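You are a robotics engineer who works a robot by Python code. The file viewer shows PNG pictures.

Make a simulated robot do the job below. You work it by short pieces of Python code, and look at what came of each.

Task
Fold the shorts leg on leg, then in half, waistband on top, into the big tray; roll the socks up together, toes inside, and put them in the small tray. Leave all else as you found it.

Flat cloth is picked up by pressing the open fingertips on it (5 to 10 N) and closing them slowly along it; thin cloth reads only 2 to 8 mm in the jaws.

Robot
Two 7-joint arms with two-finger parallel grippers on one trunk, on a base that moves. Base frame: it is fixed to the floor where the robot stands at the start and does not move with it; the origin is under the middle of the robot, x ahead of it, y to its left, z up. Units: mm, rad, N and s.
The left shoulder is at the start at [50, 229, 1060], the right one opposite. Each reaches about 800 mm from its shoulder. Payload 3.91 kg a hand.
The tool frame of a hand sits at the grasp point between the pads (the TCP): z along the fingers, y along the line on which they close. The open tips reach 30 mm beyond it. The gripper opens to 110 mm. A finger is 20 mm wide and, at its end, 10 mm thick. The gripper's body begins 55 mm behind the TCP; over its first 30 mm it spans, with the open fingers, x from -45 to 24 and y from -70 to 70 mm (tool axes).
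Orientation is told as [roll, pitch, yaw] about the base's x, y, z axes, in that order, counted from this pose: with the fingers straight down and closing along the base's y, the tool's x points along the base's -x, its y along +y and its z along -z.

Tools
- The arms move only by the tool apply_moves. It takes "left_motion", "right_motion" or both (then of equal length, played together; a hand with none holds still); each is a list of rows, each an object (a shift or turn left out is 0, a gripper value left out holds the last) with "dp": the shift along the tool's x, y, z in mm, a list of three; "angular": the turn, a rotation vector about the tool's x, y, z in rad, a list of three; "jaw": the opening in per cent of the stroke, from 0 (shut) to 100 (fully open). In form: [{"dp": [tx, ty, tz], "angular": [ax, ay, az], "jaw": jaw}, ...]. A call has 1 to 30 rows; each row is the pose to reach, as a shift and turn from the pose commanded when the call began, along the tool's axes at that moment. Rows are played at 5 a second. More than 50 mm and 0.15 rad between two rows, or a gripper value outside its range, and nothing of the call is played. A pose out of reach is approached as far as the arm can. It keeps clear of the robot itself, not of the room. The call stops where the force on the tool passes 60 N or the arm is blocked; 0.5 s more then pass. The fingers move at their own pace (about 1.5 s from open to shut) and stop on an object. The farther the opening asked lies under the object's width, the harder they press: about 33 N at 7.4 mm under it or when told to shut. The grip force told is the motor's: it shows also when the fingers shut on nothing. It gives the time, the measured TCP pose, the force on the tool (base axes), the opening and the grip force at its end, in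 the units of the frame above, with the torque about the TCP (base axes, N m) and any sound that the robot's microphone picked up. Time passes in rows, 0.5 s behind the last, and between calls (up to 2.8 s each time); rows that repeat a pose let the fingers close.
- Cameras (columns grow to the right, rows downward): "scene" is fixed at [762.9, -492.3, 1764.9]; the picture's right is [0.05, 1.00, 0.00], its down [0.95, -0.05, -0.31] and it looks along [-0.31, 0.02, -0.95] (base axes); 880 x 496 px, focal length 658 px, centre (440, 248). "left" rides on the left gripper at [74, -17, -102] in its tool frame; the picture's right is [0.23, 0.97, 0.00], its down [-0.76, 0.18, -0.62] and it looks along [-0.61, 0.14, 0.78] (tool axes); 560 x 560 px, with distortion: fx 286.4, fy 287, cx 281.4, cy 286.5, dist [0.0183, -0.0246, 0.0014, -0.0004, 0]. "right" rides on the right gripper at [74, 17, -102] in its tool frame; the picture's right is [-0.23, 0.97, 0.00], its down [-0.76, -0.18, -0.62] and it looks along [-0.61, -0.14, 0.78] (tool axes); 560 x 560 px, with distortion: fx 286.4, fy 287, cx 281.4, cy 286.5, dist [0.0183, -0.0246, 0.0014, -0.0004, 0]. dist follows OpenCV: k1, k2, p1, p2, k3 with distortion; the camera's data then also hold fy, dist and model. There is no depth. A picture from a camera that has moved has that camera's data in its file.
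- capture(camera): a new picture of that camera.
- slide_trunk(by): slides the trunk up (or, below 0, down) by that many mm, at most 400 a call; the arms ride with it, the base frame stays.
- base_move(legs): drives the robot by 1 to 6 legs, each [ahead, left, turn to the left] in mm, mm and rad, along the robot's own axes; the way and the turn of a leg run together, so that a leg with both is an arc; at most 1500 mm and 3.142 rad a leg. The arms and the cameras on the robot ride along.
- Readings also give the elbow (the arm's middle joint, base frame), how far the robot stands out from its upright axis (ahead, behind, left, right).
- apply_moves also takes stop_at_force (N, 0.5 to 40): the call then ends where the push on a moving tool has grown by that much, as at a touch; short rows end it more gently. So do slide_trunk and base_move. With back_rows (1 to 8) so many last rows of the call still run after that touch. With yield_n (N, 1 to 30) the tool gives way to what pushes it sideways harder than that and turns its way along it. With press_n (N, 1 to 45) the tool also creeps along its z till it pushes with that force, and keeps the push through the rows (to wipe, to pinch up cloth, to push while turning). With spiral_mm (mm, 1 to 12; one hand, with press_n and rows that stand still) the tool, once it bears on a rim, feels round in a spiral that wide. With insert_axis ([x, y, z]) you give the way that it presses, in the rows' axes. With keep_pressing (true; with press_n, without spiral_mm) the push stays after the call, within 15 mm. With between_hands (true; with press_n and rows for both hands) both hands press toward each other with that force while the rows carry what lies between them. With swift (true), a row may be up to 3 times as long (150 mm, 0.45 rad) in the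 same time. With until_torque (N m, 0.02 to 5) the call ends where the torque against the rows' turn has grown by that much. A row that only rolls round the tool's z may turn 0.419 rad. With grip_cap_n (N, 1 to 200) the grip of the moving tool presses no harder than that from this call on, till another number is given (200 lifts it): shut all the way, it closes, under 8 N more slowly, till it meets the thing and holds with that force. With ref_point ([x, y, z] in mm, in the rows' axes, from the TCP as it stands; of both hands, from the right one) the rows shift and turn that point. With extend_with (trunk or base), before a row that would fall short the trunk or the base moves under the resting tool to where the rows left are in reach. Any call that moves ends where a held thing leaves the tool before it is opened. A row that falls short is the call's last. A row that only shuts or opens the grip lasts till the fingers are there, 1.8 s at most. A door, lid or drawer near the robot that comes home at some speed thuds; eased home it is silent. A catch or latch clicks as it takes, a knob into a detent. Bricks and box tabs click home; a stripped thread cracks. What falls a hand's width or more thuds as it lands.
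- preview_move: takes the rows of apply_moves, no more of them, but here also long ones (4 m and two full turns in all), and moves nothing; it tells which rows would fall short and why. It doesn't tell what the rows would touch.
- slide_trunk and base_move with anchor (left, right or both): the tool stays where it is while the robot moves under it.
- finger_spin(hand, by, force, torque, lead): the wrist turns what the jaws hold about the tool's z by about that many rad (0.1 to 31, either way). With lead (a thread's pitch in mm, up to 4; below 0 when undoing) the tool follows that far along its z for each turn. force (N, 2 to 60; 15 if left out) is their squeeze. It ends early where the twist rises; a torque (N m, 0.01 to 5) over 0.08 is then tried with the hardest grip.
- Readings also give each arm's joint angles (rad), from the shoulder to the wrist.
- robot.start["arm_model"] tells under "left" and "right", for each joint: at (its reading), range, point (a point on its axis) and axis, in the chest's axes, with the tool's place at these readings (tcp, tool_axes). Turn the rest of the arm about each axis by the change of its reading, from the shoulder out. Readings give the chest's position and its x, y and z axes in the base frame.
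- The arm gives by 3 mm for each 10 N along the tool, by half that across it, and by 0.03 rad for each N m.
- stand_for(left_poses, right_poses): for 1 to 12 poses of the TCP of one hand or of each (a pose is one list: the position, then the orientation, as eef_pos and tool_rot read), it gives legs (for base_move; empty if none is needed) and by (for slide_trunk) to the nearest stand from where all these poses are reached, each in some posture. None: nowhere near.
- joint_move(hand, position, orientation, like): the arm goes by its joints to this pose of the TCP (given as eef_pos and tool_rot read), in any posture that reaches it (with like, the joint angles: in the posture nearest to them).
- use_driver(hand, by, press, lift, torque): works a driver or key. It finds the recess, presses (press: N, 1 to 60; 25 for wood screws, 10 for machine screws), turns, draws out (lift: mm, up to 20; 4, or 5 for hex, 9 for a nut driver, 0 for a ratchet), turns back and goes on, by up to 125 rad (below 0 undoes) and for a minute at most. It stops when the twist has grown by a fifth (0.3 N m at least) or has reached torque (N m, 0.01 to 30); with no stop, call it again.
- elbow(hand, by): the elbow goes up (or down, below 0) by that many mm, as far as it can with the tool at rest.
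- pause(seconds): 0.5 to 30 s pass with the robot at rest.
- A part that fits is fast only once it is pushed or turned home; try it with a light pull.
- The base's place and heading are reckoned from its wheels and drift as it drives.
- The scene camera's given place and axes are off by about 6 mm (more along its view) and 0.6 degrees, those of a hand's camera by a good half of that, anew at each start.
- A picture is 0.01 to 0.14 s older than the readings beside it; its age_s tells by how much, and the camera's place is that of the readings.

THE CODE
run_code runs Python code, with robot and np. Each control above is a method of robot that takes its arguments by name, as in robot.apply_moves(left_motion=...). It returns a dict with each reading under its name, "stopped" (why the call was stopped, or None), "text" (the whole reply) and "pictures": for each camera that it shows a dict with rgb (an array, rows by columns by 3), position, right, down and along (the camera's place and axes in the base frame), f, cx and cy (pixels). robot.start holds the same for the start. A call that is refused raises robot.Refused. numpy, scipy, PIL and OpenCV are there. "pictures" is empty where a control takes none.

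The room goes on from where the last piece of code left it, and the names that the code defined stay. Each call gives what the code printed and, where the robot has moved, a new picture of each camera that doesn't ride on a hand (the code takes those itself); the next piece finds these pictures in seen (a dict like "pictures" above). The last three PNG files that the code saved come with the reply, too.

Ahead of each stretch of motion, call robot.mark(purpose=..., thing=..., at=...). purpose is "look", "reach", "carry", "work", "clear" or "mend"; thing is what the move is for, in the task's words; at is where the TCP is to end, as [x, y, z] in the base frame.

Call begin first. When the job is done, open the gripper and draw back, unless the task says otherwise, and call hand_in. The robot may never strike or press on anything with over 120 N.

Request:
begin()

```text
The code runs in /workdir/runs/start0.
t: 0.0
left_eef_pos: [350.2, -45.8, 1002.5]
left_tool_rot: [-0.007, -0.007, 0.002]
left_ft_force: [0.0, 0.0, 0.0]
left_wrist_torque: [0.0, 0.0, 0.0]
left_gripper_width: 110.0
left_grip_force: 0.1
left_joint angles: [1.864, 0.141, -1.443, 1.728, -1.262, 1.681, -1.517]
left_elbow: [345.9, 253.0, 1152.0]
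right_eef_pos: [283.6, -388.3, 1018.5]
right_tool_rot: [-0.004, 0.002, 0.009]
right_ft_force: [0.0, 0.0, 0.0]
right_wrist_torque: [0.0, 0.0, 0.0]
right_gripper_width: 110.0
right_grip_force: 0.1
right_joint angles: [0.497, 1.894, -0.117, 2.173, -1.108, 1.728, -2.611]
right_elbow: [22.0, -524.1, 1154.0]
trunk travel left (down, up): [-280.0, 223.0]
robot x, y, heading: [0.7, -4.3, 0.003]
stands out: [410.0, 300.0, 300.0, 600.0]
chest position: [-0.1, 0.1, 1059.7]
chest axes: [[1.0, 0.0, 0.0], [0.0, 1.0, 0.0], [0.0, 0.0, 1.0]]
at 0 s; pictures: scene
```

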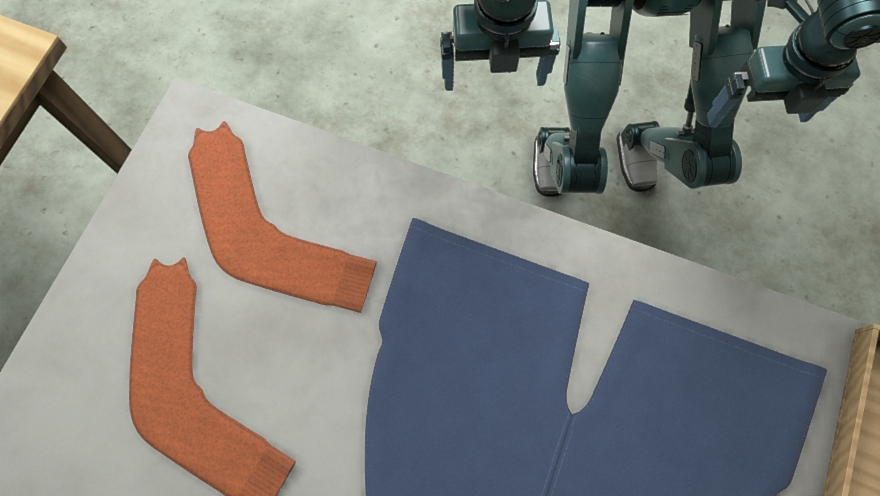

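```python
from PIL import Image
import json
print(robot.start.keys())
for k,v in robot.start.items():
    if k not in('pictures','text'): print(k, v)
def save(p,name,scale=1):
    im=Image.fromarray(p['rgb'])
    if scale!=1: im=im.resize((int(im.width*scale),int(im.height*scale)),Image.LANCZOS)
    im.save(name)
P={}
for c in ['scene','left','right']:
    r=robot.capture(camera=c)
    p=r['pictures'][c]; P[c]=p
    print(c,{k:v for k,v in p.items() if k!='rgb'})
    save(p,c+'0.png',2 if c=='scene' else 1.5)
```

```text
dict_keys(['stopped', 'text', 't', 'left_eef_pos', 'left_tool_rot', 'left_ft_force', 'left_wrist_torque', 'left_gripper_width', 'left_grip_force', 'left_joint angles', 'left_elbow', 'right_eef_pos', 'right_tool_rot', 'right_ft_force', 'right_wrist_torque', 'right_gripper_width', 'right_grip_force', 'right_joint angles', 'right_elbow', 'trunk travel left (down, up)', 'robot x, y, heading', 'stands out', 'chest position', 'chest axes', 'pictures', 'arm_model'])
stopped None
t 0.0
left_eef_pos [350.2, -45.8, 1002.5]
left_tool_rot [-0.007, -0.007, 0.002]
left_ft_force [0.0, 0.0, 0.0]
left_wrist_torque [0.0, 0.0, 0.0]
left_gripper_width 110.0
left_grip_force 0.1
left_joint angles [1.864, 0.141, -1.443, 1.728, -1.262, 1.681, -1.517]
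left_elbow [345.9, 253.0, 1152.0]
right_eef_pos [283.6, -388.3, 1018.5]
right_tool_rot [-0.004, 0.002, 0.009]
right_ft_force [0.0, 0.0, 0.0]
right_wrist_torque [0.0, 0.0, 0.0]
right_gripper_width 110.0
right_grip_force 0.1
right_joint angles [0.497, 1.894, -0.117, 2.173, -1.108, 1.728, -2.611]
right_elbow [22.0, -524.1, 1154.0]
trunk travel left (down, up) [-280.0, 223.0]
robot x, y, heading [0.7, -4.3, 0.003]
stands out [410.0, 300.0, 300.0, 600.0]
chest position [-0.1, 0.1, 1059.7]
chest axes [[1.0, 0.0, 0.0], [0.0, 1.0, 0.0], [0.0, 0.0, 1.0]]
arm_model {'left': {'at': [1.86454, 0.14207, -1.44304, 1.72805, -1.26187, 1.68075, -1.51721], 'range': [[-1.15192, 2.96706], [-0.40143, 2.56563], [-2.56563, 2.56563], [0.03491, 2.51327], [-2.86234, 2.86234], [-2.00713, 2.00713], [-3.00197, 3.00197]], 'point': [[50.0, 164.6, 0.0], [50.0, 229.0, 0.0], [138.1, 242.2, 26.7], [345.7, 253.3, 92.1], [359.7, 157.8, 109.4], [349.1, -44.6, 133.0], [349.4, -44.9, 78.0]], 'axis': [[0.0, -1.0, 0.0], [-0.2896, 0.0, 0.9571], [-0.9475, -0.1416, -0.2867], [0.3045, -0.1261, -0.9441], [0.0521, 0.9919, -0.1157], [0.9986, -0.0517, 0.0069], [-0.0066, 0.0064, 1.0]], 'slides': [False, False, False, False, False, False, False], 'tcp': [350.3, -45.8, -57.0], 'tool_axes': [[-1.0, -0.0018, -0.0066], [-0.0018, 1.0, -0.0064], [0.0066, -0.0064, -1.0]]}, 'right': {'at': [0.49794, 1.89386, -0.11641, 2.17381, -1.10759, 1.72823, -2.61084], 'range': [[-1.15192, 2.96706], [-0.40143, 2.56563], [-2.56563, 2.56563], [0.03491, 2.51327], [-2.86234, 2.86234], [-2.00713, 2.00713], [-3.00197, 3.00197]], 'point': [[50.0, -164.6, 0.0], [50.0, -229.0, 0.0], [35.9, -317.2, 25.9], [21.5, -523.7, 94.0], [110.9, -491.0, 117.5], [283.9, -387.5, 148.7], [283.8, -387.8, 93.7]], 'axis': [[0.0, -1.0, 0.0], [-0.8786, 0.0, -0.4776], [-0.1516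, -0.9483, 0.2789], [-0.3477, 0.3152, 0.883], [0.8481, 0.5074, 0.1528], [-0.5131, 0.8583, -0.0024], [-0.0023, -0.0042, -1.0]], 'slides': [False, False, False, False, False, False, False], 'tcp': [283.5, -388.3, -41.3], 'tool_axes': [[-1.0, -0.0079, 0.0023], [-0.0079, 1.0, -0.0041], [-0.0023, -0.0042, -1.0]]}}
scene {'position': array([ 762.9, -492.3, 1764.9]), 'right': array([0.0526, 0.9986, 0.    ]), 'down': array([ 0.9485, -0.0499, -0.3129]), 'along': array([-0.3124,  0.0164, -0.9498]), 'f': 657.6, 'cx': 440.0, 'cy': 248.0, 'age_s': 0.102}
left {'position': array([ 276.6,  -62. , 1103.6]), 'right': array([-0.2274,  0.9737, -0.0071]), 'down': array([0.758 , 0.1817, 0.6264]), 'along': array([ 0.6113,  0.1371, -0.7794]), 'f': 286.4, 'cx': 281.4, 'cy': 286.5, 'fy': 287.0, 'dist': array([ 0.0183, -0.0246,  0.0014, -0.0004,  0.    ]), 'model': 'radial', 'age_s': 0.124}
right {'position': array([ 209.4, -371.6, 1120.7]), 'right': array([ 0.2211,  0.9752, -0.0042]), 'down': array([ 0.7648, -0.1707,  0.6213]), 'along': array([ 0.6052, -0.1405, -0.7836]), 'f': 286.4, 'cx': 281.4, 'cy': 286.5, 'fy': 287.0, 'dist': array([ 0.0183, -0.0246,  0.0014, -0.0004,  0.    ]), 'model': 'radial', 'age_s': 0.124}
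at 0 s; pictures: scene0.png, left0.png, right0.png
```

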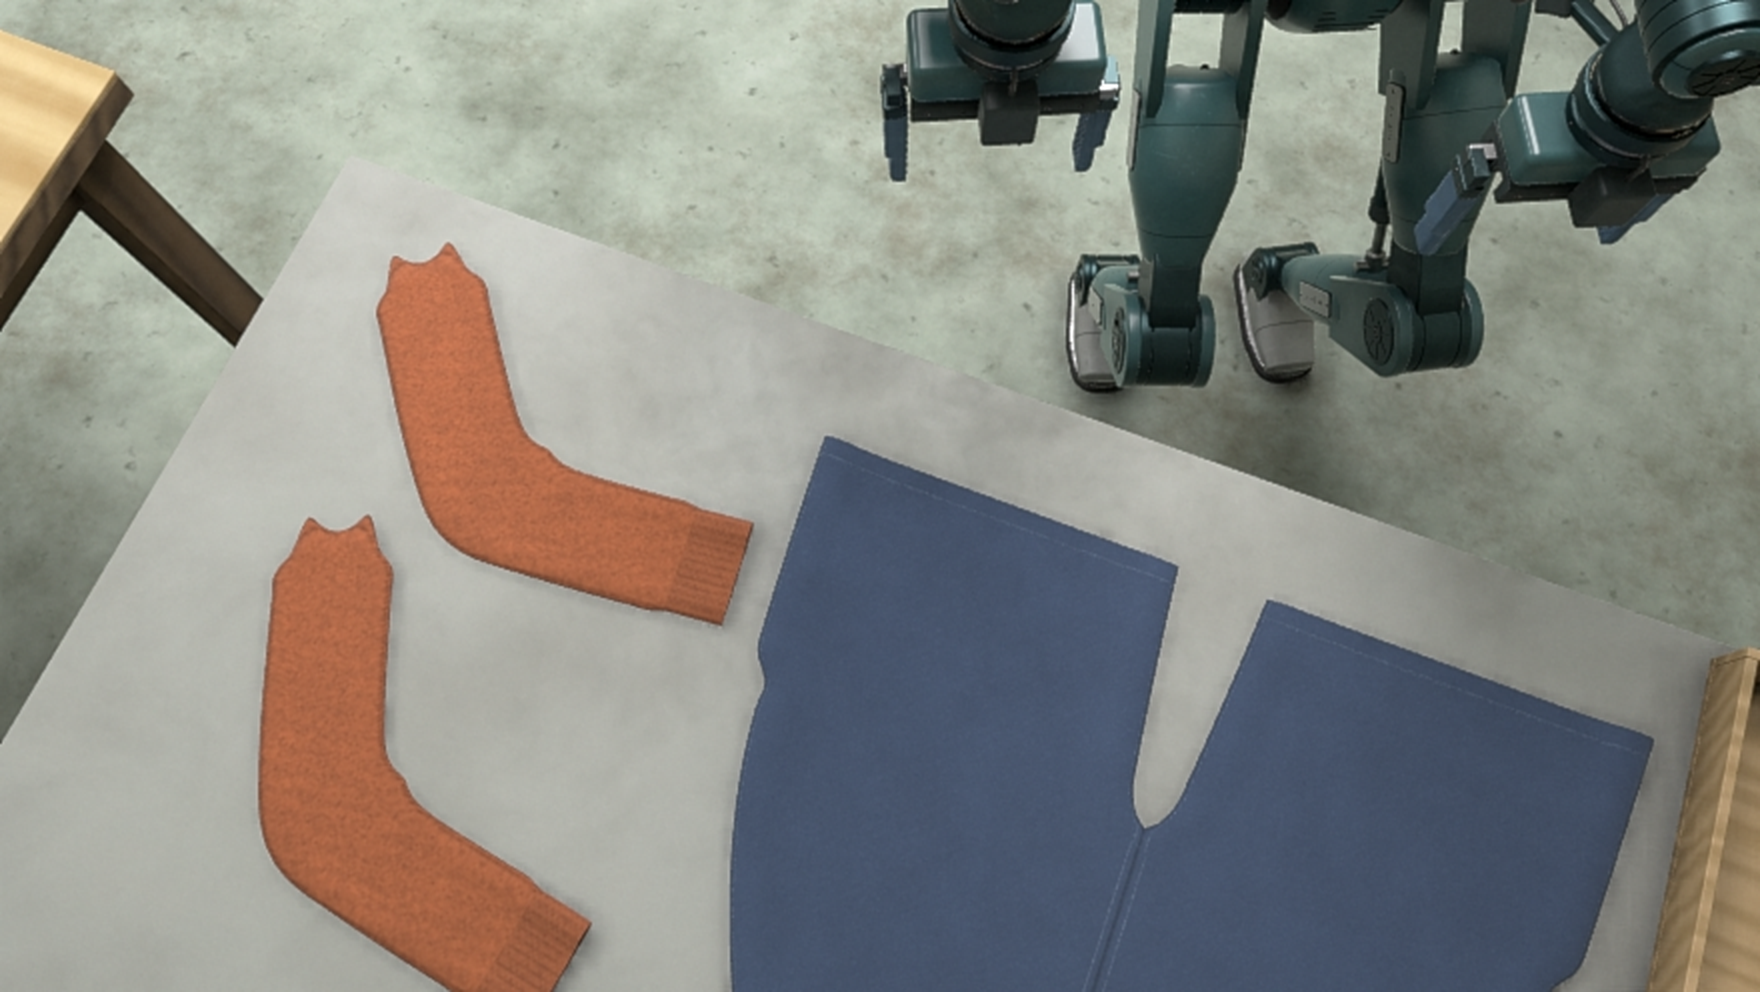

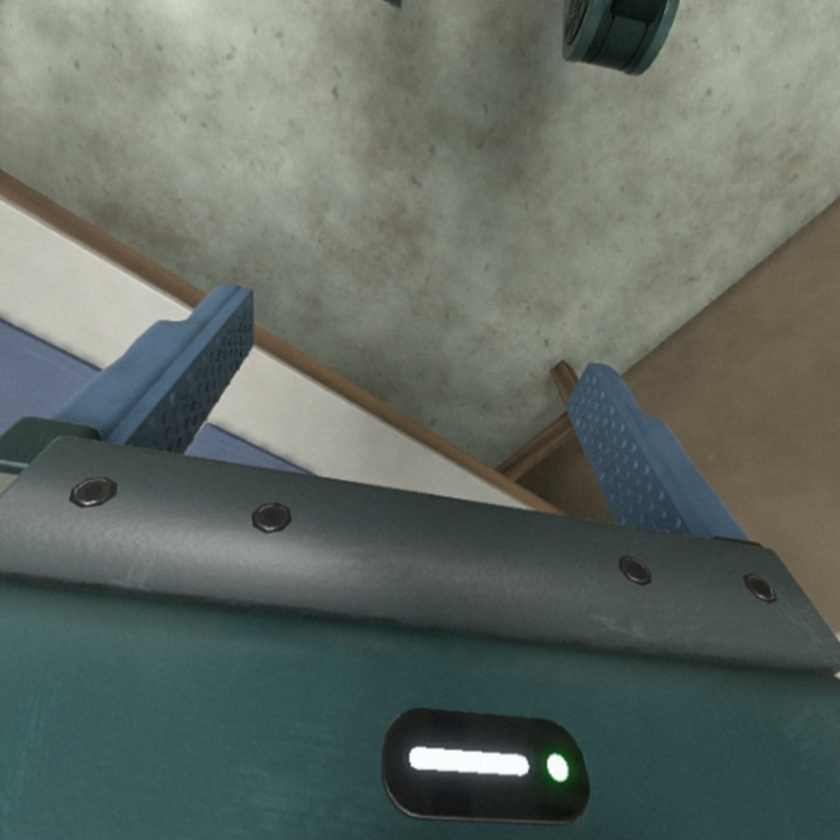

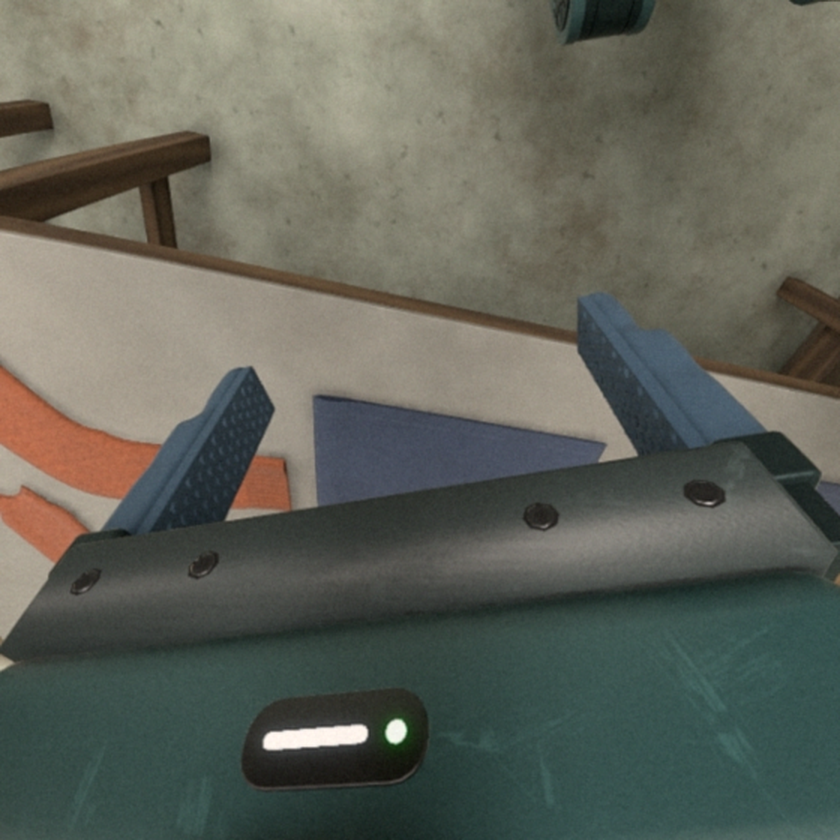

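```python
import cv2
from scipy.spatial.transform import Rotation as Rot
def ray(p,u,v):
    if 'dist' in p:
        K=np.array([[p['f'],0,p['cx']],[0,p['fy'],p['cy']],[0,0,1]])
        x,y=cv2.undistortPoints(np.array([[[u,v]]],float),K,np.array(p['dist']))[0,0]
    else:
        x,y=(u-p['cx'])/p['f'],(v-p['cy'])/p['f']
    d=x*np.array(p['right'])+y*np.array(p['down'])+np.array(p['along'])
    return np.array(p['position'],float),d/np.linalg.norm(d)
def onz(p,u,v,z):
    o,d=ray(p,u,v); return o+d*(z-o[2])/d[2]
def tri(obs):
    A=np.zeros((3,3));b=np.zeros(3);R=[]
    for p,u,v in obs:
        o,d=ray(p,u,v);M=np.eye(3)-np.outer(d,d);A+=M;b+=M@o;R.append((o,M))
    x=np.linalg.solve(A,b)
    return x,[round(float(np.linalg.norm(M@(x-o))),1) for o,M in R]
def proj(p,X):
    X=np.asarray(X,float);D=X-np.array(p['position'])
    zc=D@np.array(p['along']);x=D@np.array(p['right'])/zc;y=D@np.array(p['down'])/zc
    if 'dist' in p:
        k1,k2,p1,p2,k3=p['dist'];r2=x*x+y*y
        bad=r2>2.3
        s=1+k1*r2+k2*r2*r2
        x,y=x*s+2*p1*x*y+p2*(r2+2*x*x),y*s+p1*(r2+2*y*y)+2*p2*x*y
        u=p['f']*x+p['cx'];v=p['fy']*y+p['cy']
        u=np.where(bad|(zc<=0),-1000,u)
    else:
        u=p['f']*x+p['cx'];v=p['f']*y+p['cy']
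    return np.stack([u,v],-1)
S=P['scene'];Rr=P['right'];L=P['left']
print(tri([(S,413,218.5),(Rr,210,264)]))
print(tri([(S,589,283.5),(Rr,404,295.5)]))
print(tri([(S,376.5,261.5),(Rr,190,305.3)]))
print(tri([(S,634,300),(L,209/1.5,424/1.5)]))
```

```text
(array([ 396.37911584, -514.17766643,  803.01182746]), [1.2, 1.2])
(array([ 514.07470667, -255.01437642,  798.46438415]), [2.6, 2.6])
(array([ 462.51710932, -573.10582149,  799.19205056]), [1.2, 1.2])
(array([ 544.92980872, -191.68843273,  809.00983631]), [0.7, 0.7])
at 0 s; pictures: none, as the robot has not moved
```

```python
from PIL import ImageDraw
def ortho(p,z,xr,yr,s=1.0,grid=50,T=None):
    # image: columns = +y to the right, rows = +x downward (as scene camera)
    xs=np.arange(xr[0],xr[1],1/s);ys=np.arange(yr[0],yr[1],1/s)
    X,Y=np.meshgrid(xs,ys,indexing='ij')
    pts=np.stack([X,Y,np.full_like(X,z)],-1)
    if T is not None: pts=T(pts)
    uv=proj(p,pts).astype(np.float32)
    im=cv2.remap(p['rgb'],uv[...,0],uv[...,1],cv2.INTER_CUBIC)
    im=Image.fromarray(im);d=ImageDraw.Draw(im,'RGBA')
    if grid:
        for x in np.arange(np.ceil(xr[0]/grid)*grid,xr[1],grid):
            d.line([(0,(x-xr[0])*s),(im.width,(x-xr[0])*s)],fill=(255,255,0,70));d.text((2,(x-xr[0])*s),str(int(x)),fill=(255,255,0,255))
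        for y in np.arange(np.ceil(yr[0]/grid)*grid,yr[1],grid):
            d.line([((y-yr[0])*s,0),((y-yr[0])*s,im.height)],fill=(255,255,0,70));d.text(((y-yr[0])*s+2,2),str(int(y)),fill=(255,255,0,255))
    return im
ortho(S,800,(0,950),(-1300,300),1.0,100).save('o.png')
for n,(u,v) in dict(tc=(174,78),te=(850,320),tl=(0,370),h1=(413,218.5),h2=(589,283.5),h3=(634,300),h4=(827,369),crotch=(572,414),seam=(548,495),side=(365,495),side2=(778,494)).items():
    print(n,onz(S,u,v,800).round(1))
```

```text
tc [ 120.1 -908.3  800. ]
te [590.6 128.9 800. ]
tl [  598.6 -1125.2   800. ]
h1 [ 394.7 -515.4  800. ]
h2 [ 514.1 -252.8  800. ]
h3 [ 543.2 -188.3  800. ]
h4 [660.5  77.5 800. ]
crotch [ 704.4 -300.7  800. ]
seam [ 810.4 -346.2  800. ]
side [ 797.1 -597.4  800. ]
side2 [825.7 -30.1 800. ]
at 0 s; pictures: o.png
```

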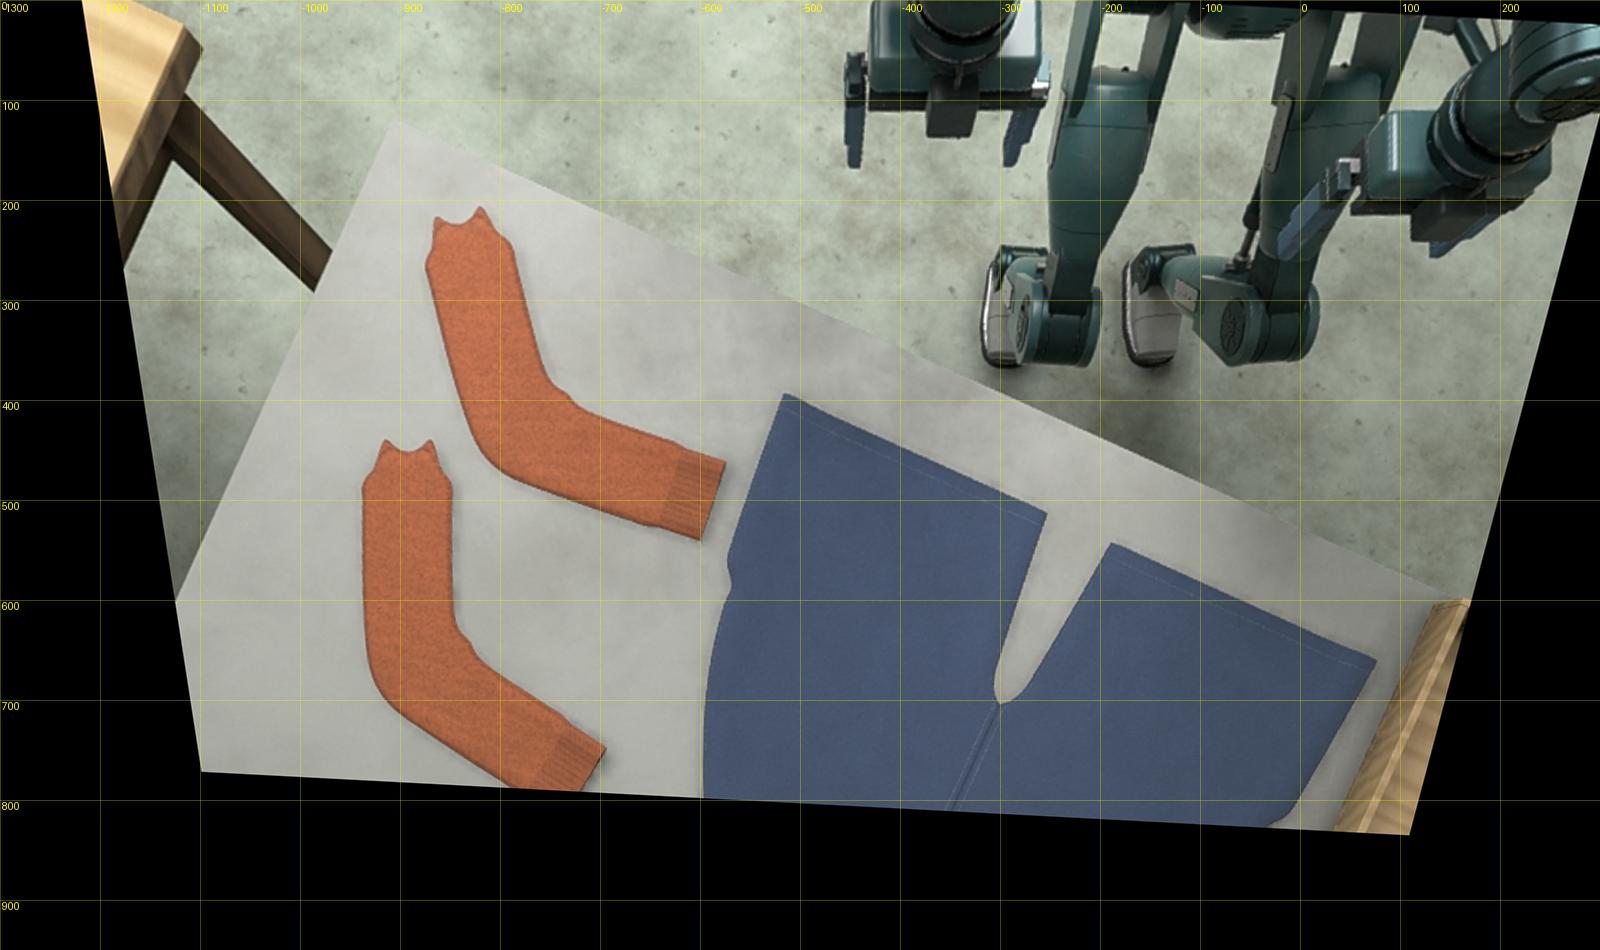

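```python
R0=np.diag([-1.,1,-1])
def rpy2R(r): return Rot.from_euler('xyz',r).as_matrix()@R0
def R2rpy(R): return Rot.from_matrix(R@R0).as_euler('xyz')
a=onz(S,174,78,800);b=onz(S,850,320,800)
TH=-np.arctan2(b[0]-a[0],b[1]-a[1]);print('table heading',TH)
RT=Rot.from_euler('z',TH).as_matrix()
def W(p): return np.asarray(p,float)@RT.T   # table->world
def Tb(p): return np.asarray(p,float)@RT    # world->table
for n,(u,v) in dict(tc=(174,78),te=(850,320),tl=(0,370),h1=(413,218.5),h2=(589,283.5),h3=(634,300),h4=(827,369),crotch=(572,414),seam=(548,495),side=(365,495),side2=(778,494),tray=(853,330),tray2=(824,495)).items():
    print(n,Tb(onz(S,u,v,800)).round(1))
print('wall',Tb(onz(L,560,132,0)),Tb(onz(L,415,248,0)))
print('leg foot L',Tb(onz(L,374,241,0)),'leg foot R',Tb(onz(Rr,135,95,0)),Tb(onz(Rr,30,73,0)),Tb(onz(Rr,525,190,0)))
print('knee',tri([(S,586,191),(Rr,403,24)]), tri([(S,722,184),(L,410,46)]))
print('other table',Tb(onz(S,58,36,750)))
ortho(S,800,(400,1100),(-900,500),1.2,100,T=W).save('o.png')
AM=robot.start['arm_model']
def fk(h,q,allp=False):
    m=AM[h];R=np.eye(3);t=np.zeros(3);pts=[]
    for i in range(7):
        ax=np.array(m['axis'][i]);ax/=np.linalg.norm(ax);pt=np.array(m['point'][i])
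        pts.append(R@pt+t)
        Ri=Rot.from_rotvec(ax*(q[i]-m['at'][i])).as_matrix()
        t=t+R@(pt-Ri@pt);R=R@Ri
    p=R@np.array(m['tcp'])+t;Rt=R@np.array(m['tool_axes']).T
    return (p,Rt,pts) if allp else (p,Rt)
for h in AM:
    p,Rt,pts=fk(h,np.zeros(7),True);print(h,p.round(),Rt.round(2),np.array(pts).round())
```

```text
table heading -0.4258503648078932
tc [ 484.6 -777.6  800. ]
te [484.6 361.4 800. ]
tl [1009.9 -777.4  800. ]
h1 [ 572.3 -306.3  800. ]
h2 [572.6 -17.8 800. ]
h3 [572.5  52.9 800. ]
h4 [569.5 343.4 800. ]
crotch [765.7  17.1 800. ]
seam [881.   19.5 800. ]
side [ 972.7 -214.7  800. ]
side2 [764.4 313.7 800. ]
tray [498.1 368.3 800. ]
tray2 [742.6 372.8 800. ]
wall [-155.33532339  936.30405472    0.        ] [447.92352578 926.47921527   0.        ]
leg foot L [535.24461212 756.25066494   0.        ] leg foot R [ 530.74325413 -707.01949133    0.        ] [  526.77190827 -1038.50920437     0.        ] [543.41238305 763.8684805    0.        ]
knee (array([ 204.7860096 , -142.20519361,  417.77345179]), [3.8, 3.8]) (array([210.29480341, 155.16538078, 437.04088167]), [1.8, 1.8])
other table [  462.26429092 -1049.75870337   750.        ]
left [  50.  229. -800.] [[-1. -0.  0.]
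 [ 0.  1.  0.]
 [-0.  0. -1.]] [[  50.  165.    0.]
 [  50.  229.    0.]
 [  50.  229.  -93.]
 [  70.  229. -310.]
 [  50.  229. -406.]
 [  50.  229. -610.]
 [  50.  229. -665.]]
right [  50. -229. -800.] [[-1.  0.  0.]
 [ 0.  1.  0.]
 [-0.  0. -1.]] [[  50. -165.    0.]
 [  50. -229.    0.]
 [  50. -229.  -93.]
 [  70. -229. -310.]
 [  50. -229. -406.]
 [  50. -229. -610.]
 [  50. -229. -665.]]
at 0 s; pictures: o.png
```

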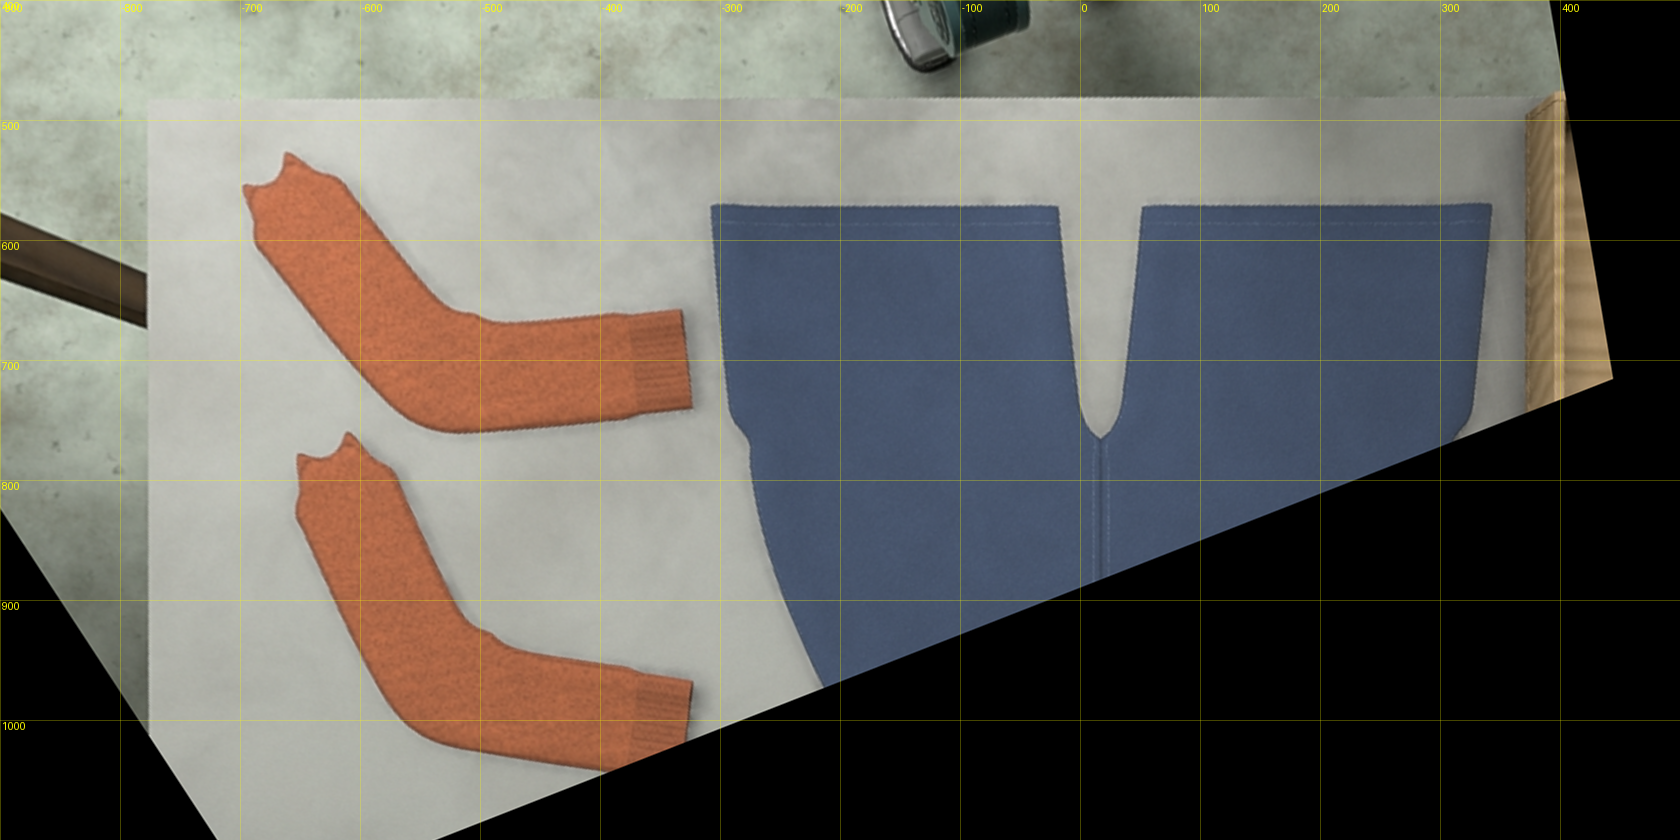

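```python
from scipy.spatial.transform import Slerp
ST={'r':robot.start}
def upd(r,show=True):
    ST['r']={**ST['r'],**{k:v for k,v in r.items() if k not in('pictures',)}}
    if show:
        print('t',r.get('t'),'stopped',r.get('stopped'))
        for h in('left','right'):
            if h+'_eef_pos' in r:
                print(' ',h,'T',Tb(r[h+'_eef_pos']).round(1),'rpyT',R2rpy(RT.T@rpy2R(r[h+'_tool_rot'])).round(3),'F',Tb(r[h+'_ft_force']).round(1),'w',r[h+'_gripper_width'],'g',r[h+'_grip_force'],'q',r[h+'_joint angles'],'elbT',Tb(r[h+'_elbow']).round())
        if 'chest position' in r: print('  chestT',Tb(r['chest position']).round(1),'base',r.get('robot x, y, heading'),'out',r.get('stands out'))
    return r
def cur(h):
    r=ST['r'];return np.array(r[h+'_eef_pos'],float),rpy2R(r[h+'_tool_rot'])
def rows_from(h,poses,start=None):
    p0,Rc=start or cur(h);rows=[]
    for p,R,j in poses:
        row={'dp':[float(x) for x in Rc.T@(np.asarray(p)-p0)],'angular':[float(x) for x in Rot.from_matrix(Rc.T@R).as_rotvec()]}
        if j is not None: row['jaw']=float(np.clip(j,0,100))
        rows.append(row)
    return rows
def ease(n):
    t=np.arange(1,n+1)/n
    return 0.5*t+0.5*(0.5-0.5*np.cos(np.pi*t))
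def line(p0,Ra,p1,Rb,n,jaw=None):
    sl=Slerp([0,1],Rot.from_matrix([Ra,Rb]))
    return [(np.asarray(p0)+(np.asarray(p1)-p0)*s,sl(min(s,1)).as_matrix(),jaw) for s in ease(n)]
def nrows(p0,Ra,p1,Rb,step=45,ang=0.135):
    return int(max(1,np.ceil(1.3*max(np.linalg.norm(np.asarray(p1)-p0)/step,Rot.from_matrix(Ra.T@Rb).magnitude()/ang))))
def plan(tl=None,tr=None,step=45,ang=0.135,n=None):
    T={'left':tl,'right':tr};T={h:t for h,t in T.items() if t is not None}
    n=n or max(nrows(*cur(h),t[0],t[1],step,ang) for h,t in T.items())
    return {h+'_motion':rows_from(h,line(*cur(h),t[0],t[1],n,t[2] if len(t)>2 else None)) for h,t in T.items()}
def snap(c,name=None,scale=1.5):
    p=robot.capture(camera=c)['pictures'][c]
    if name: save(p,name,scale)
    return p
m=plan((np.array([400,180,1170.]),rpy2R([0,-0.45,0])),(np.array([400,-230,1170.]),rpy2R([0,-0.45,0])))
print(robot.preview_move(**m)['text'])
```

```text
every row is in reach
at 0 s; pictures: scene
```

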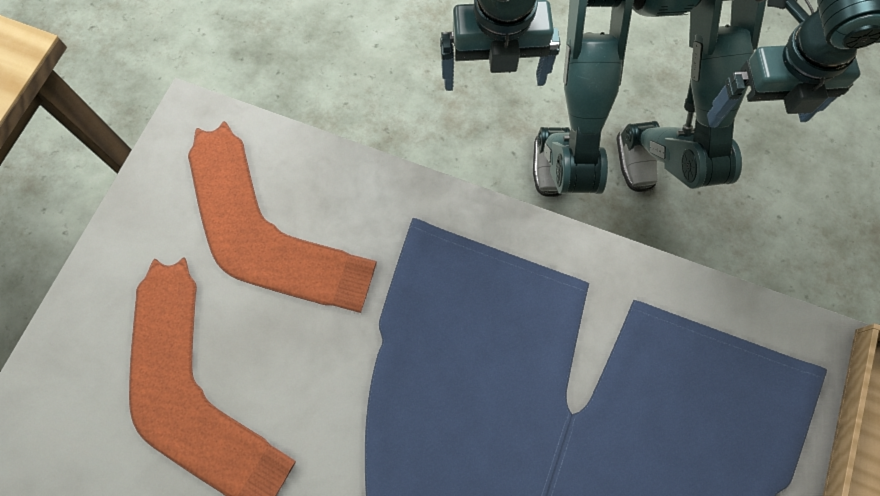

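```python
robot.mark(purpose='look',thing='shorts and trays',at=[400,180,1170])
r=upd(robot.apply_moves(**m))
L1=snap('left','l.png',2);R1=snap('right','r.png',2)
```

```text
t 2.3 stopped None
  left T [ 290.4  329.4 1170.9] rpyT [ 0.003 -0.452  0.422] F [-0.2 -0.8 -0.2] w 110.0 g 0.0 q [2.295, 0.791, -1.463, 1.883, -1.29, 1.796, -2.011] elbT [  22.  489. 1216.]
  right T [ 459.5  -44.4 1170.3] rpyT [-0.005 -0.445  0.428] F [-0.4  0.   0.4] w 110.0 g 0.1 q [-0.145, 2.398, 0.761, 1.895, -0.944, 1.363, -2.349] elbT [ 266. -350. 1293.]
  chestT [-1.0000e-01 -0.0000e+00  1.0603e+03] base [0.7, -4.3, 0.003] out [420.0, 300.0, 500.0, 500.0]
at 2 s; pictures: scene, l.png, r.png
```

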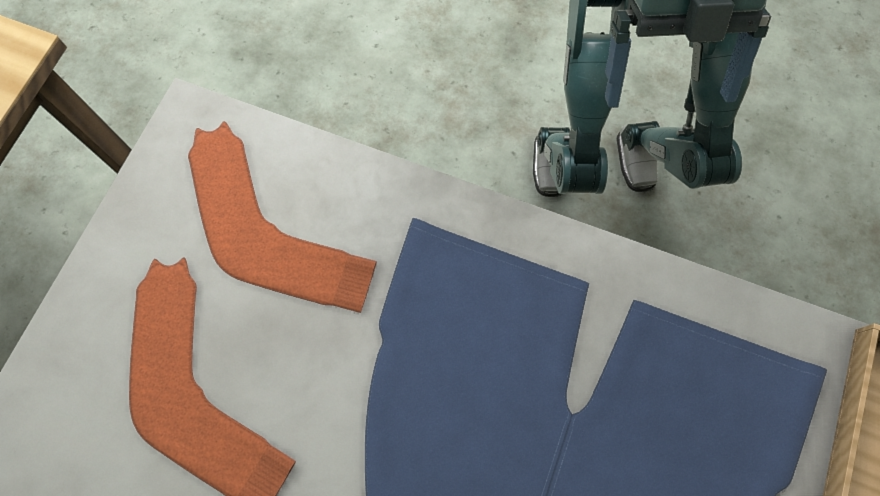

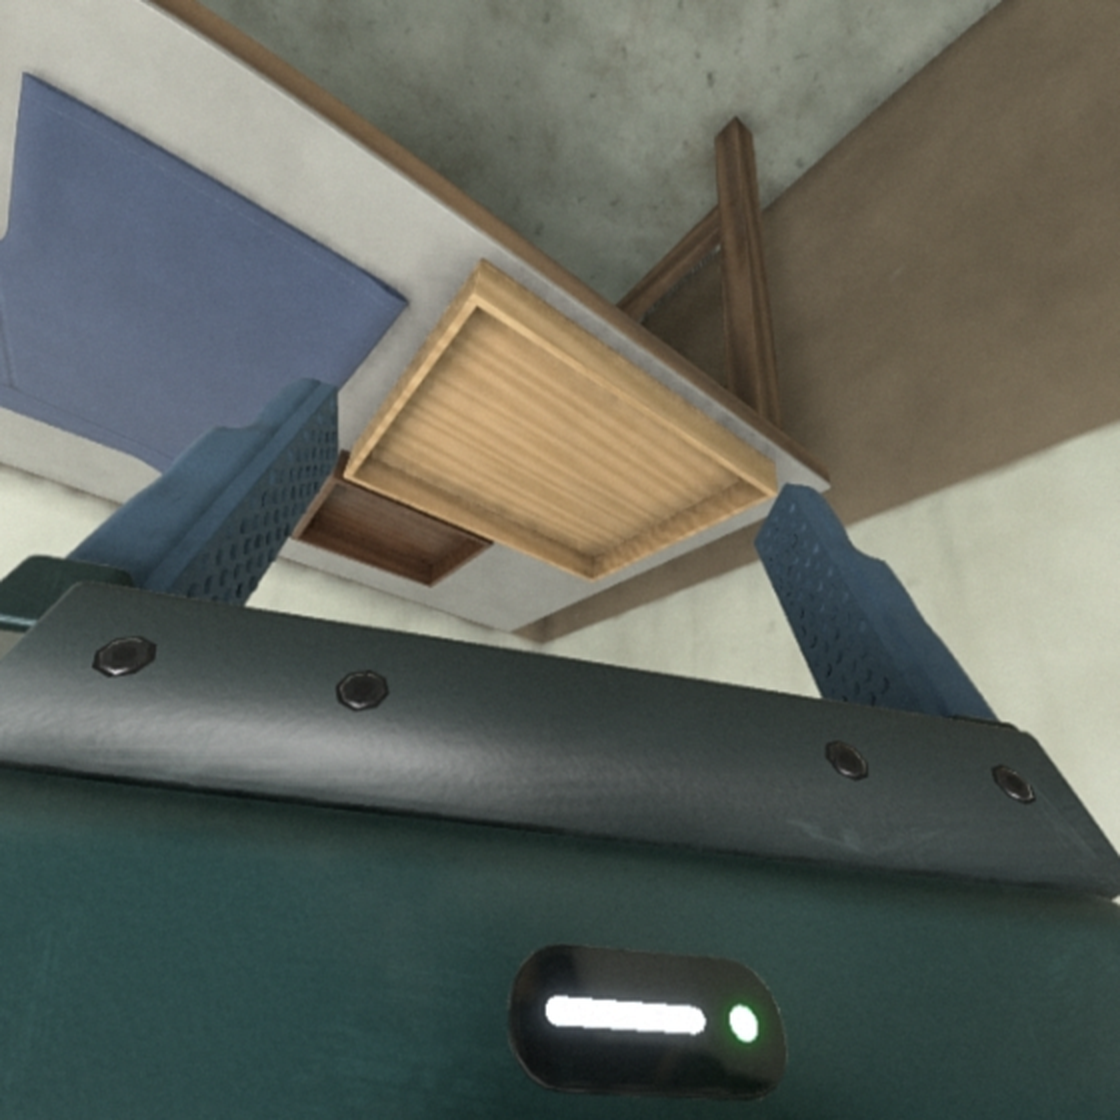

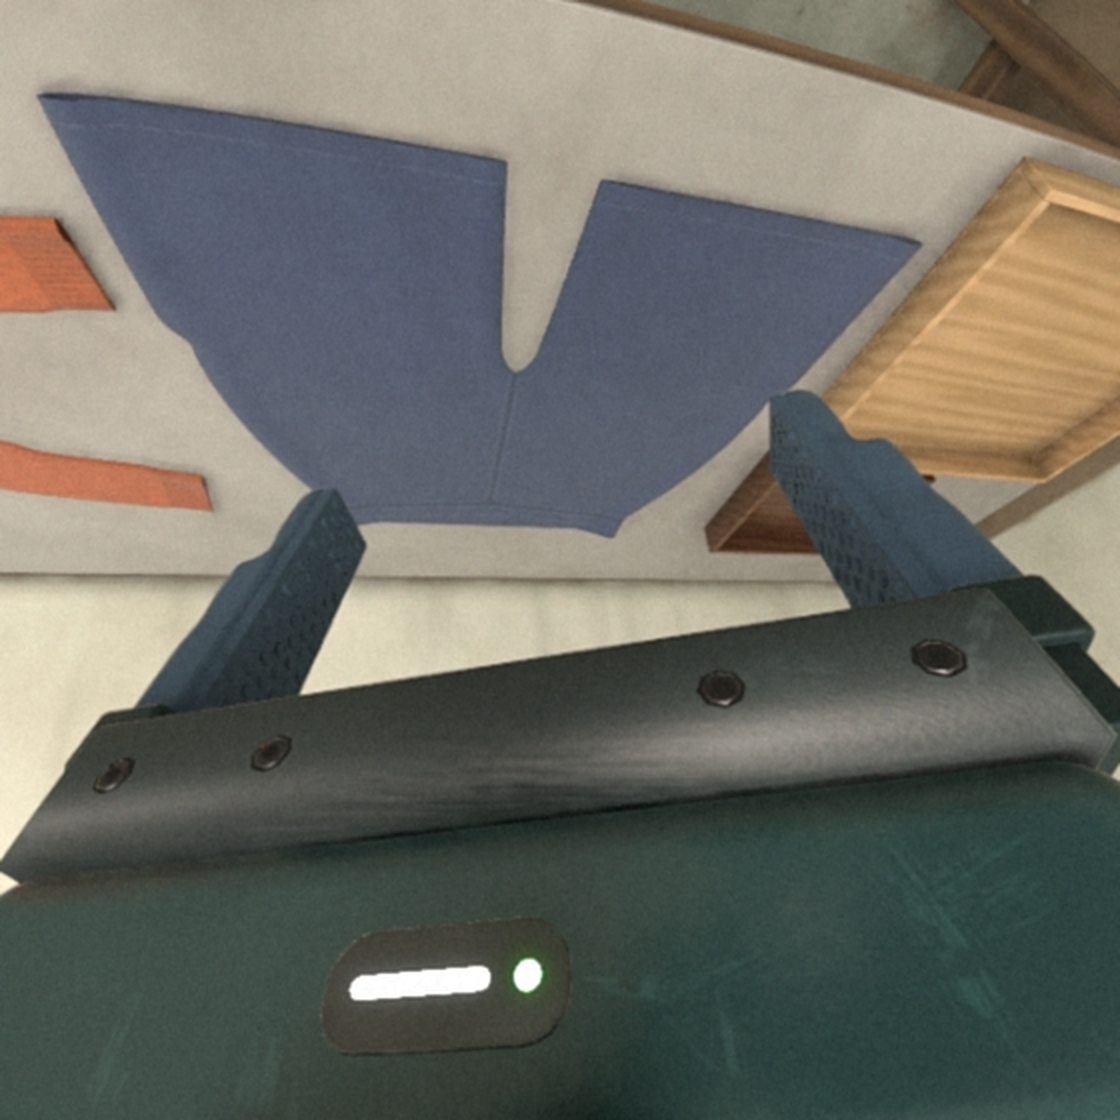

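```python
ortho(R1,802,(400,1400),(-600,900),1.0,100,T=W).save('o1.png')
ortho(L1,802,(400,1400),(-600,900),1.0,100,T=W).save('o2.png')
def t2(obs):
    x,e=tri(obs);return Tb(x).round(1),e
print('hem L',t2([(L1,409/2,302/2),(R1,921/2,243/2),(S,827,369)]))
print('hem in',t2([(L1,24/2,72/2),(R1,602/2,180/2),(S,634,300)]))
print('hem R',t2([(R1,38/2,95/2),(S,413,218.5)]))
print('tray near corner bottom',t2([(L1,482/2,259/2),(R1,1026/2,157/2)]))
print('tray near corner top in',t2([(L1,478/2,305/2),(R1,1050/2,203/2)]))
print('tray far left top',t2([(L1,594/2,578/2),(R1,1048/2,483/2)]))
print('waist L',t2([(L1,163/2,474/2),(R1,612/2,537/2)]))
for n,(u,v) in dict(a=(478,305),b=(355,473),c=(593,574),d=(768,494),s1=(301,538),s2=(432,583),s3=(492,543),s4=(346,452)).items():
    print(n,Tb(onz(L1,u/2,v/2,835)).round())
```

```text
hem L (array([575.9, 330.5, 808.6]), [4.2, 9.8, 8.1])
hem in (array([574.2,  48.5, 804.5]), [3.0, 5.3, 3.5])
hem R (array([ 572.6, -306.1,  800.7]), [0.1, 0.1])
tray near corner bottom (array([504.6, 361.2, 799. ]), [5.0, 5.0])
tray near corner top in (array([513.2, 369.4, 839.6]), [4.3, 4.3])
tray far left top (array([824.2, 739.4, 845.3]), [4.2, 4.2])
waist L (array([1005.2,  178.1,  840.7]), [3.2, 3.2])
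a [522. 373. 835.]
b [837. 371. 835.]
c [839. 748. 835.]
d [527. 757. 835.]
s1 [1072.  363.  835.]
s2 [1070.  579.  835.]
s3 [869. 583. 835.]
s4 [802. 349. 835.]
at 2 s; pictures: o1.png, o2.png
```

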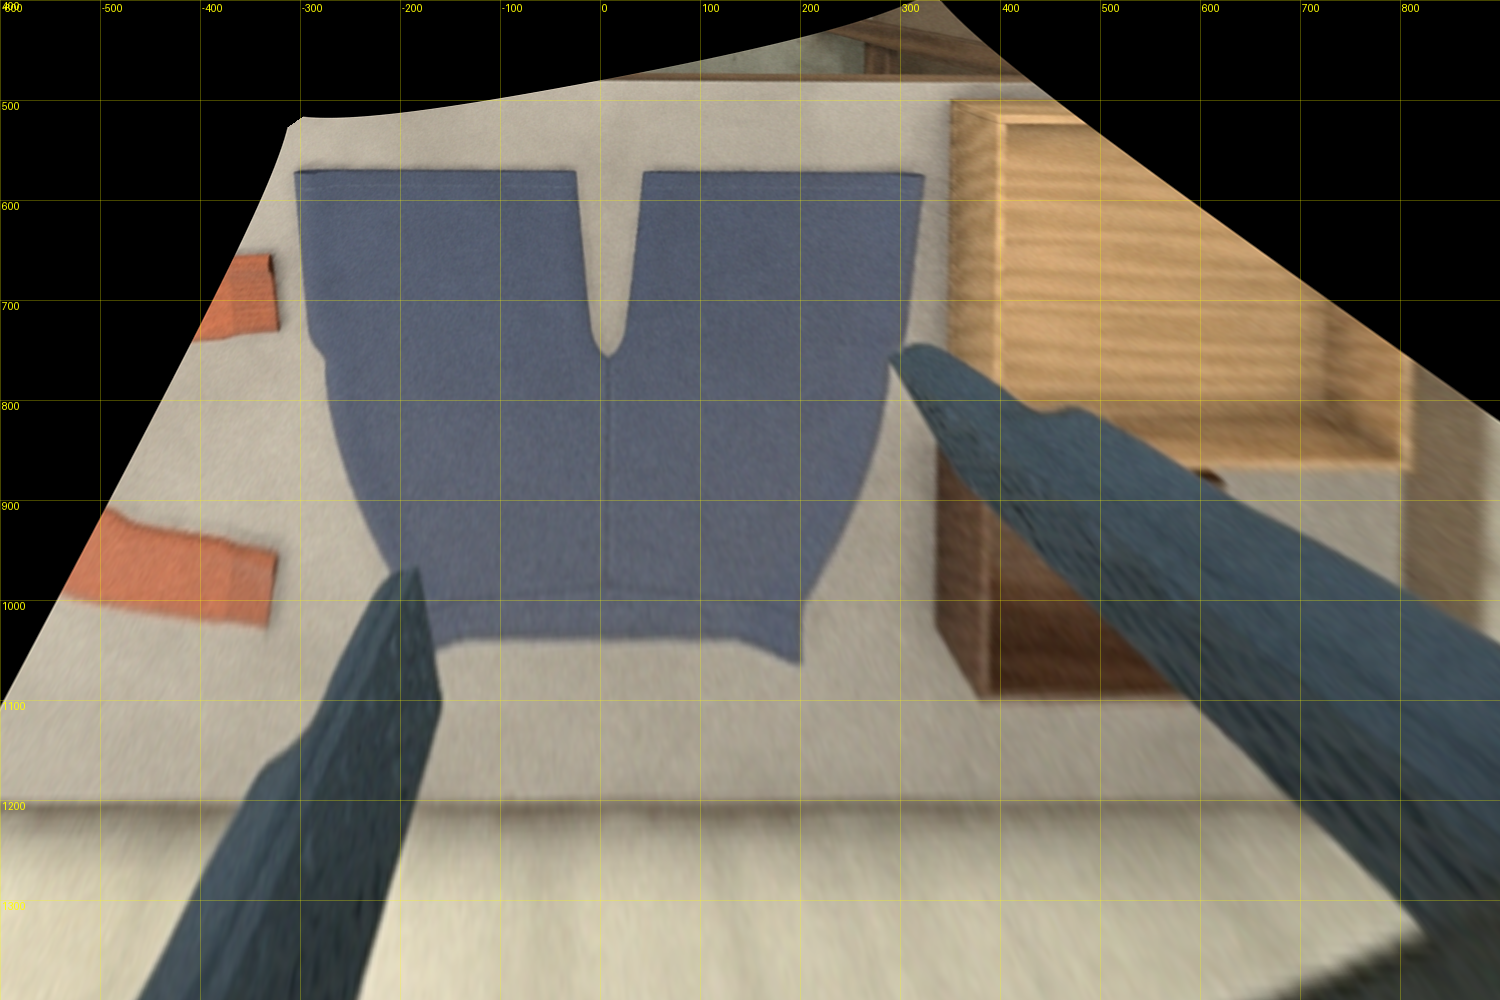

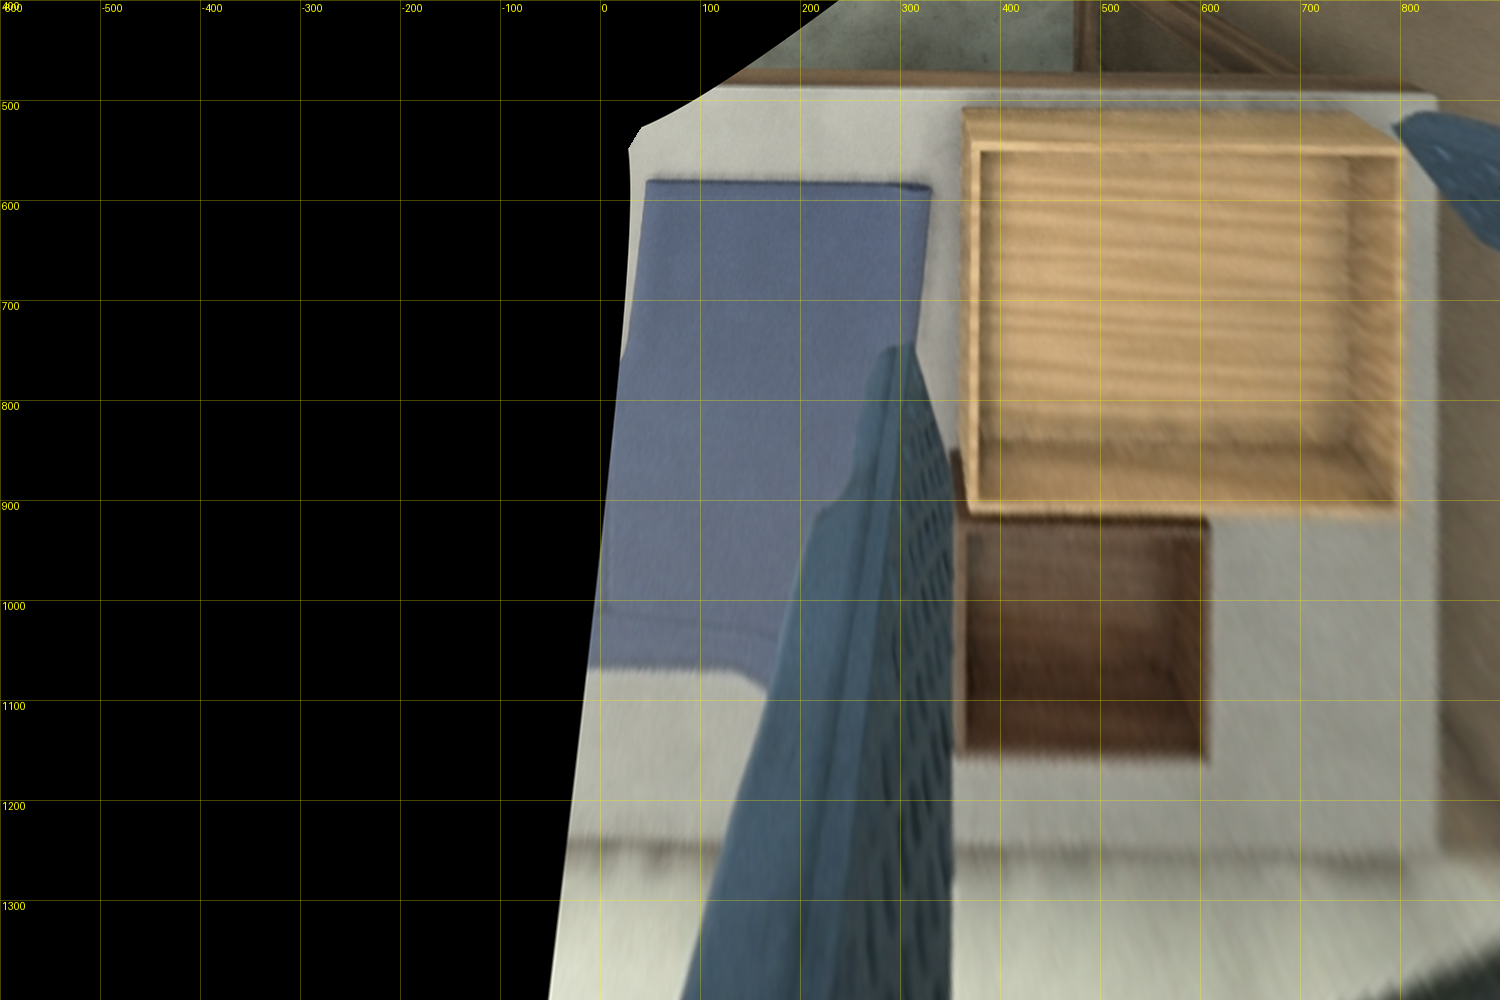

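```python
def crop(p,box,s,name=None,gain=1.0):
    im=Image.fromarray(np.clip(p['rgb']*gain,0,255).astype(np.uint8)).crop(box);im=im.resize((im.width*s,im.height*s),Image.BICUBIC)
    if name: im.save(name)
    return im
crop(R1,(0,20,280,180),5,'a.png',1.4)
crop(R1,(140,200,380,300),6,'b.png',1.4)
crop(S,(110,100,400,496),4,'c.png')
```

```text
at 2 s; pictures: a.png, b.png, c.png
```

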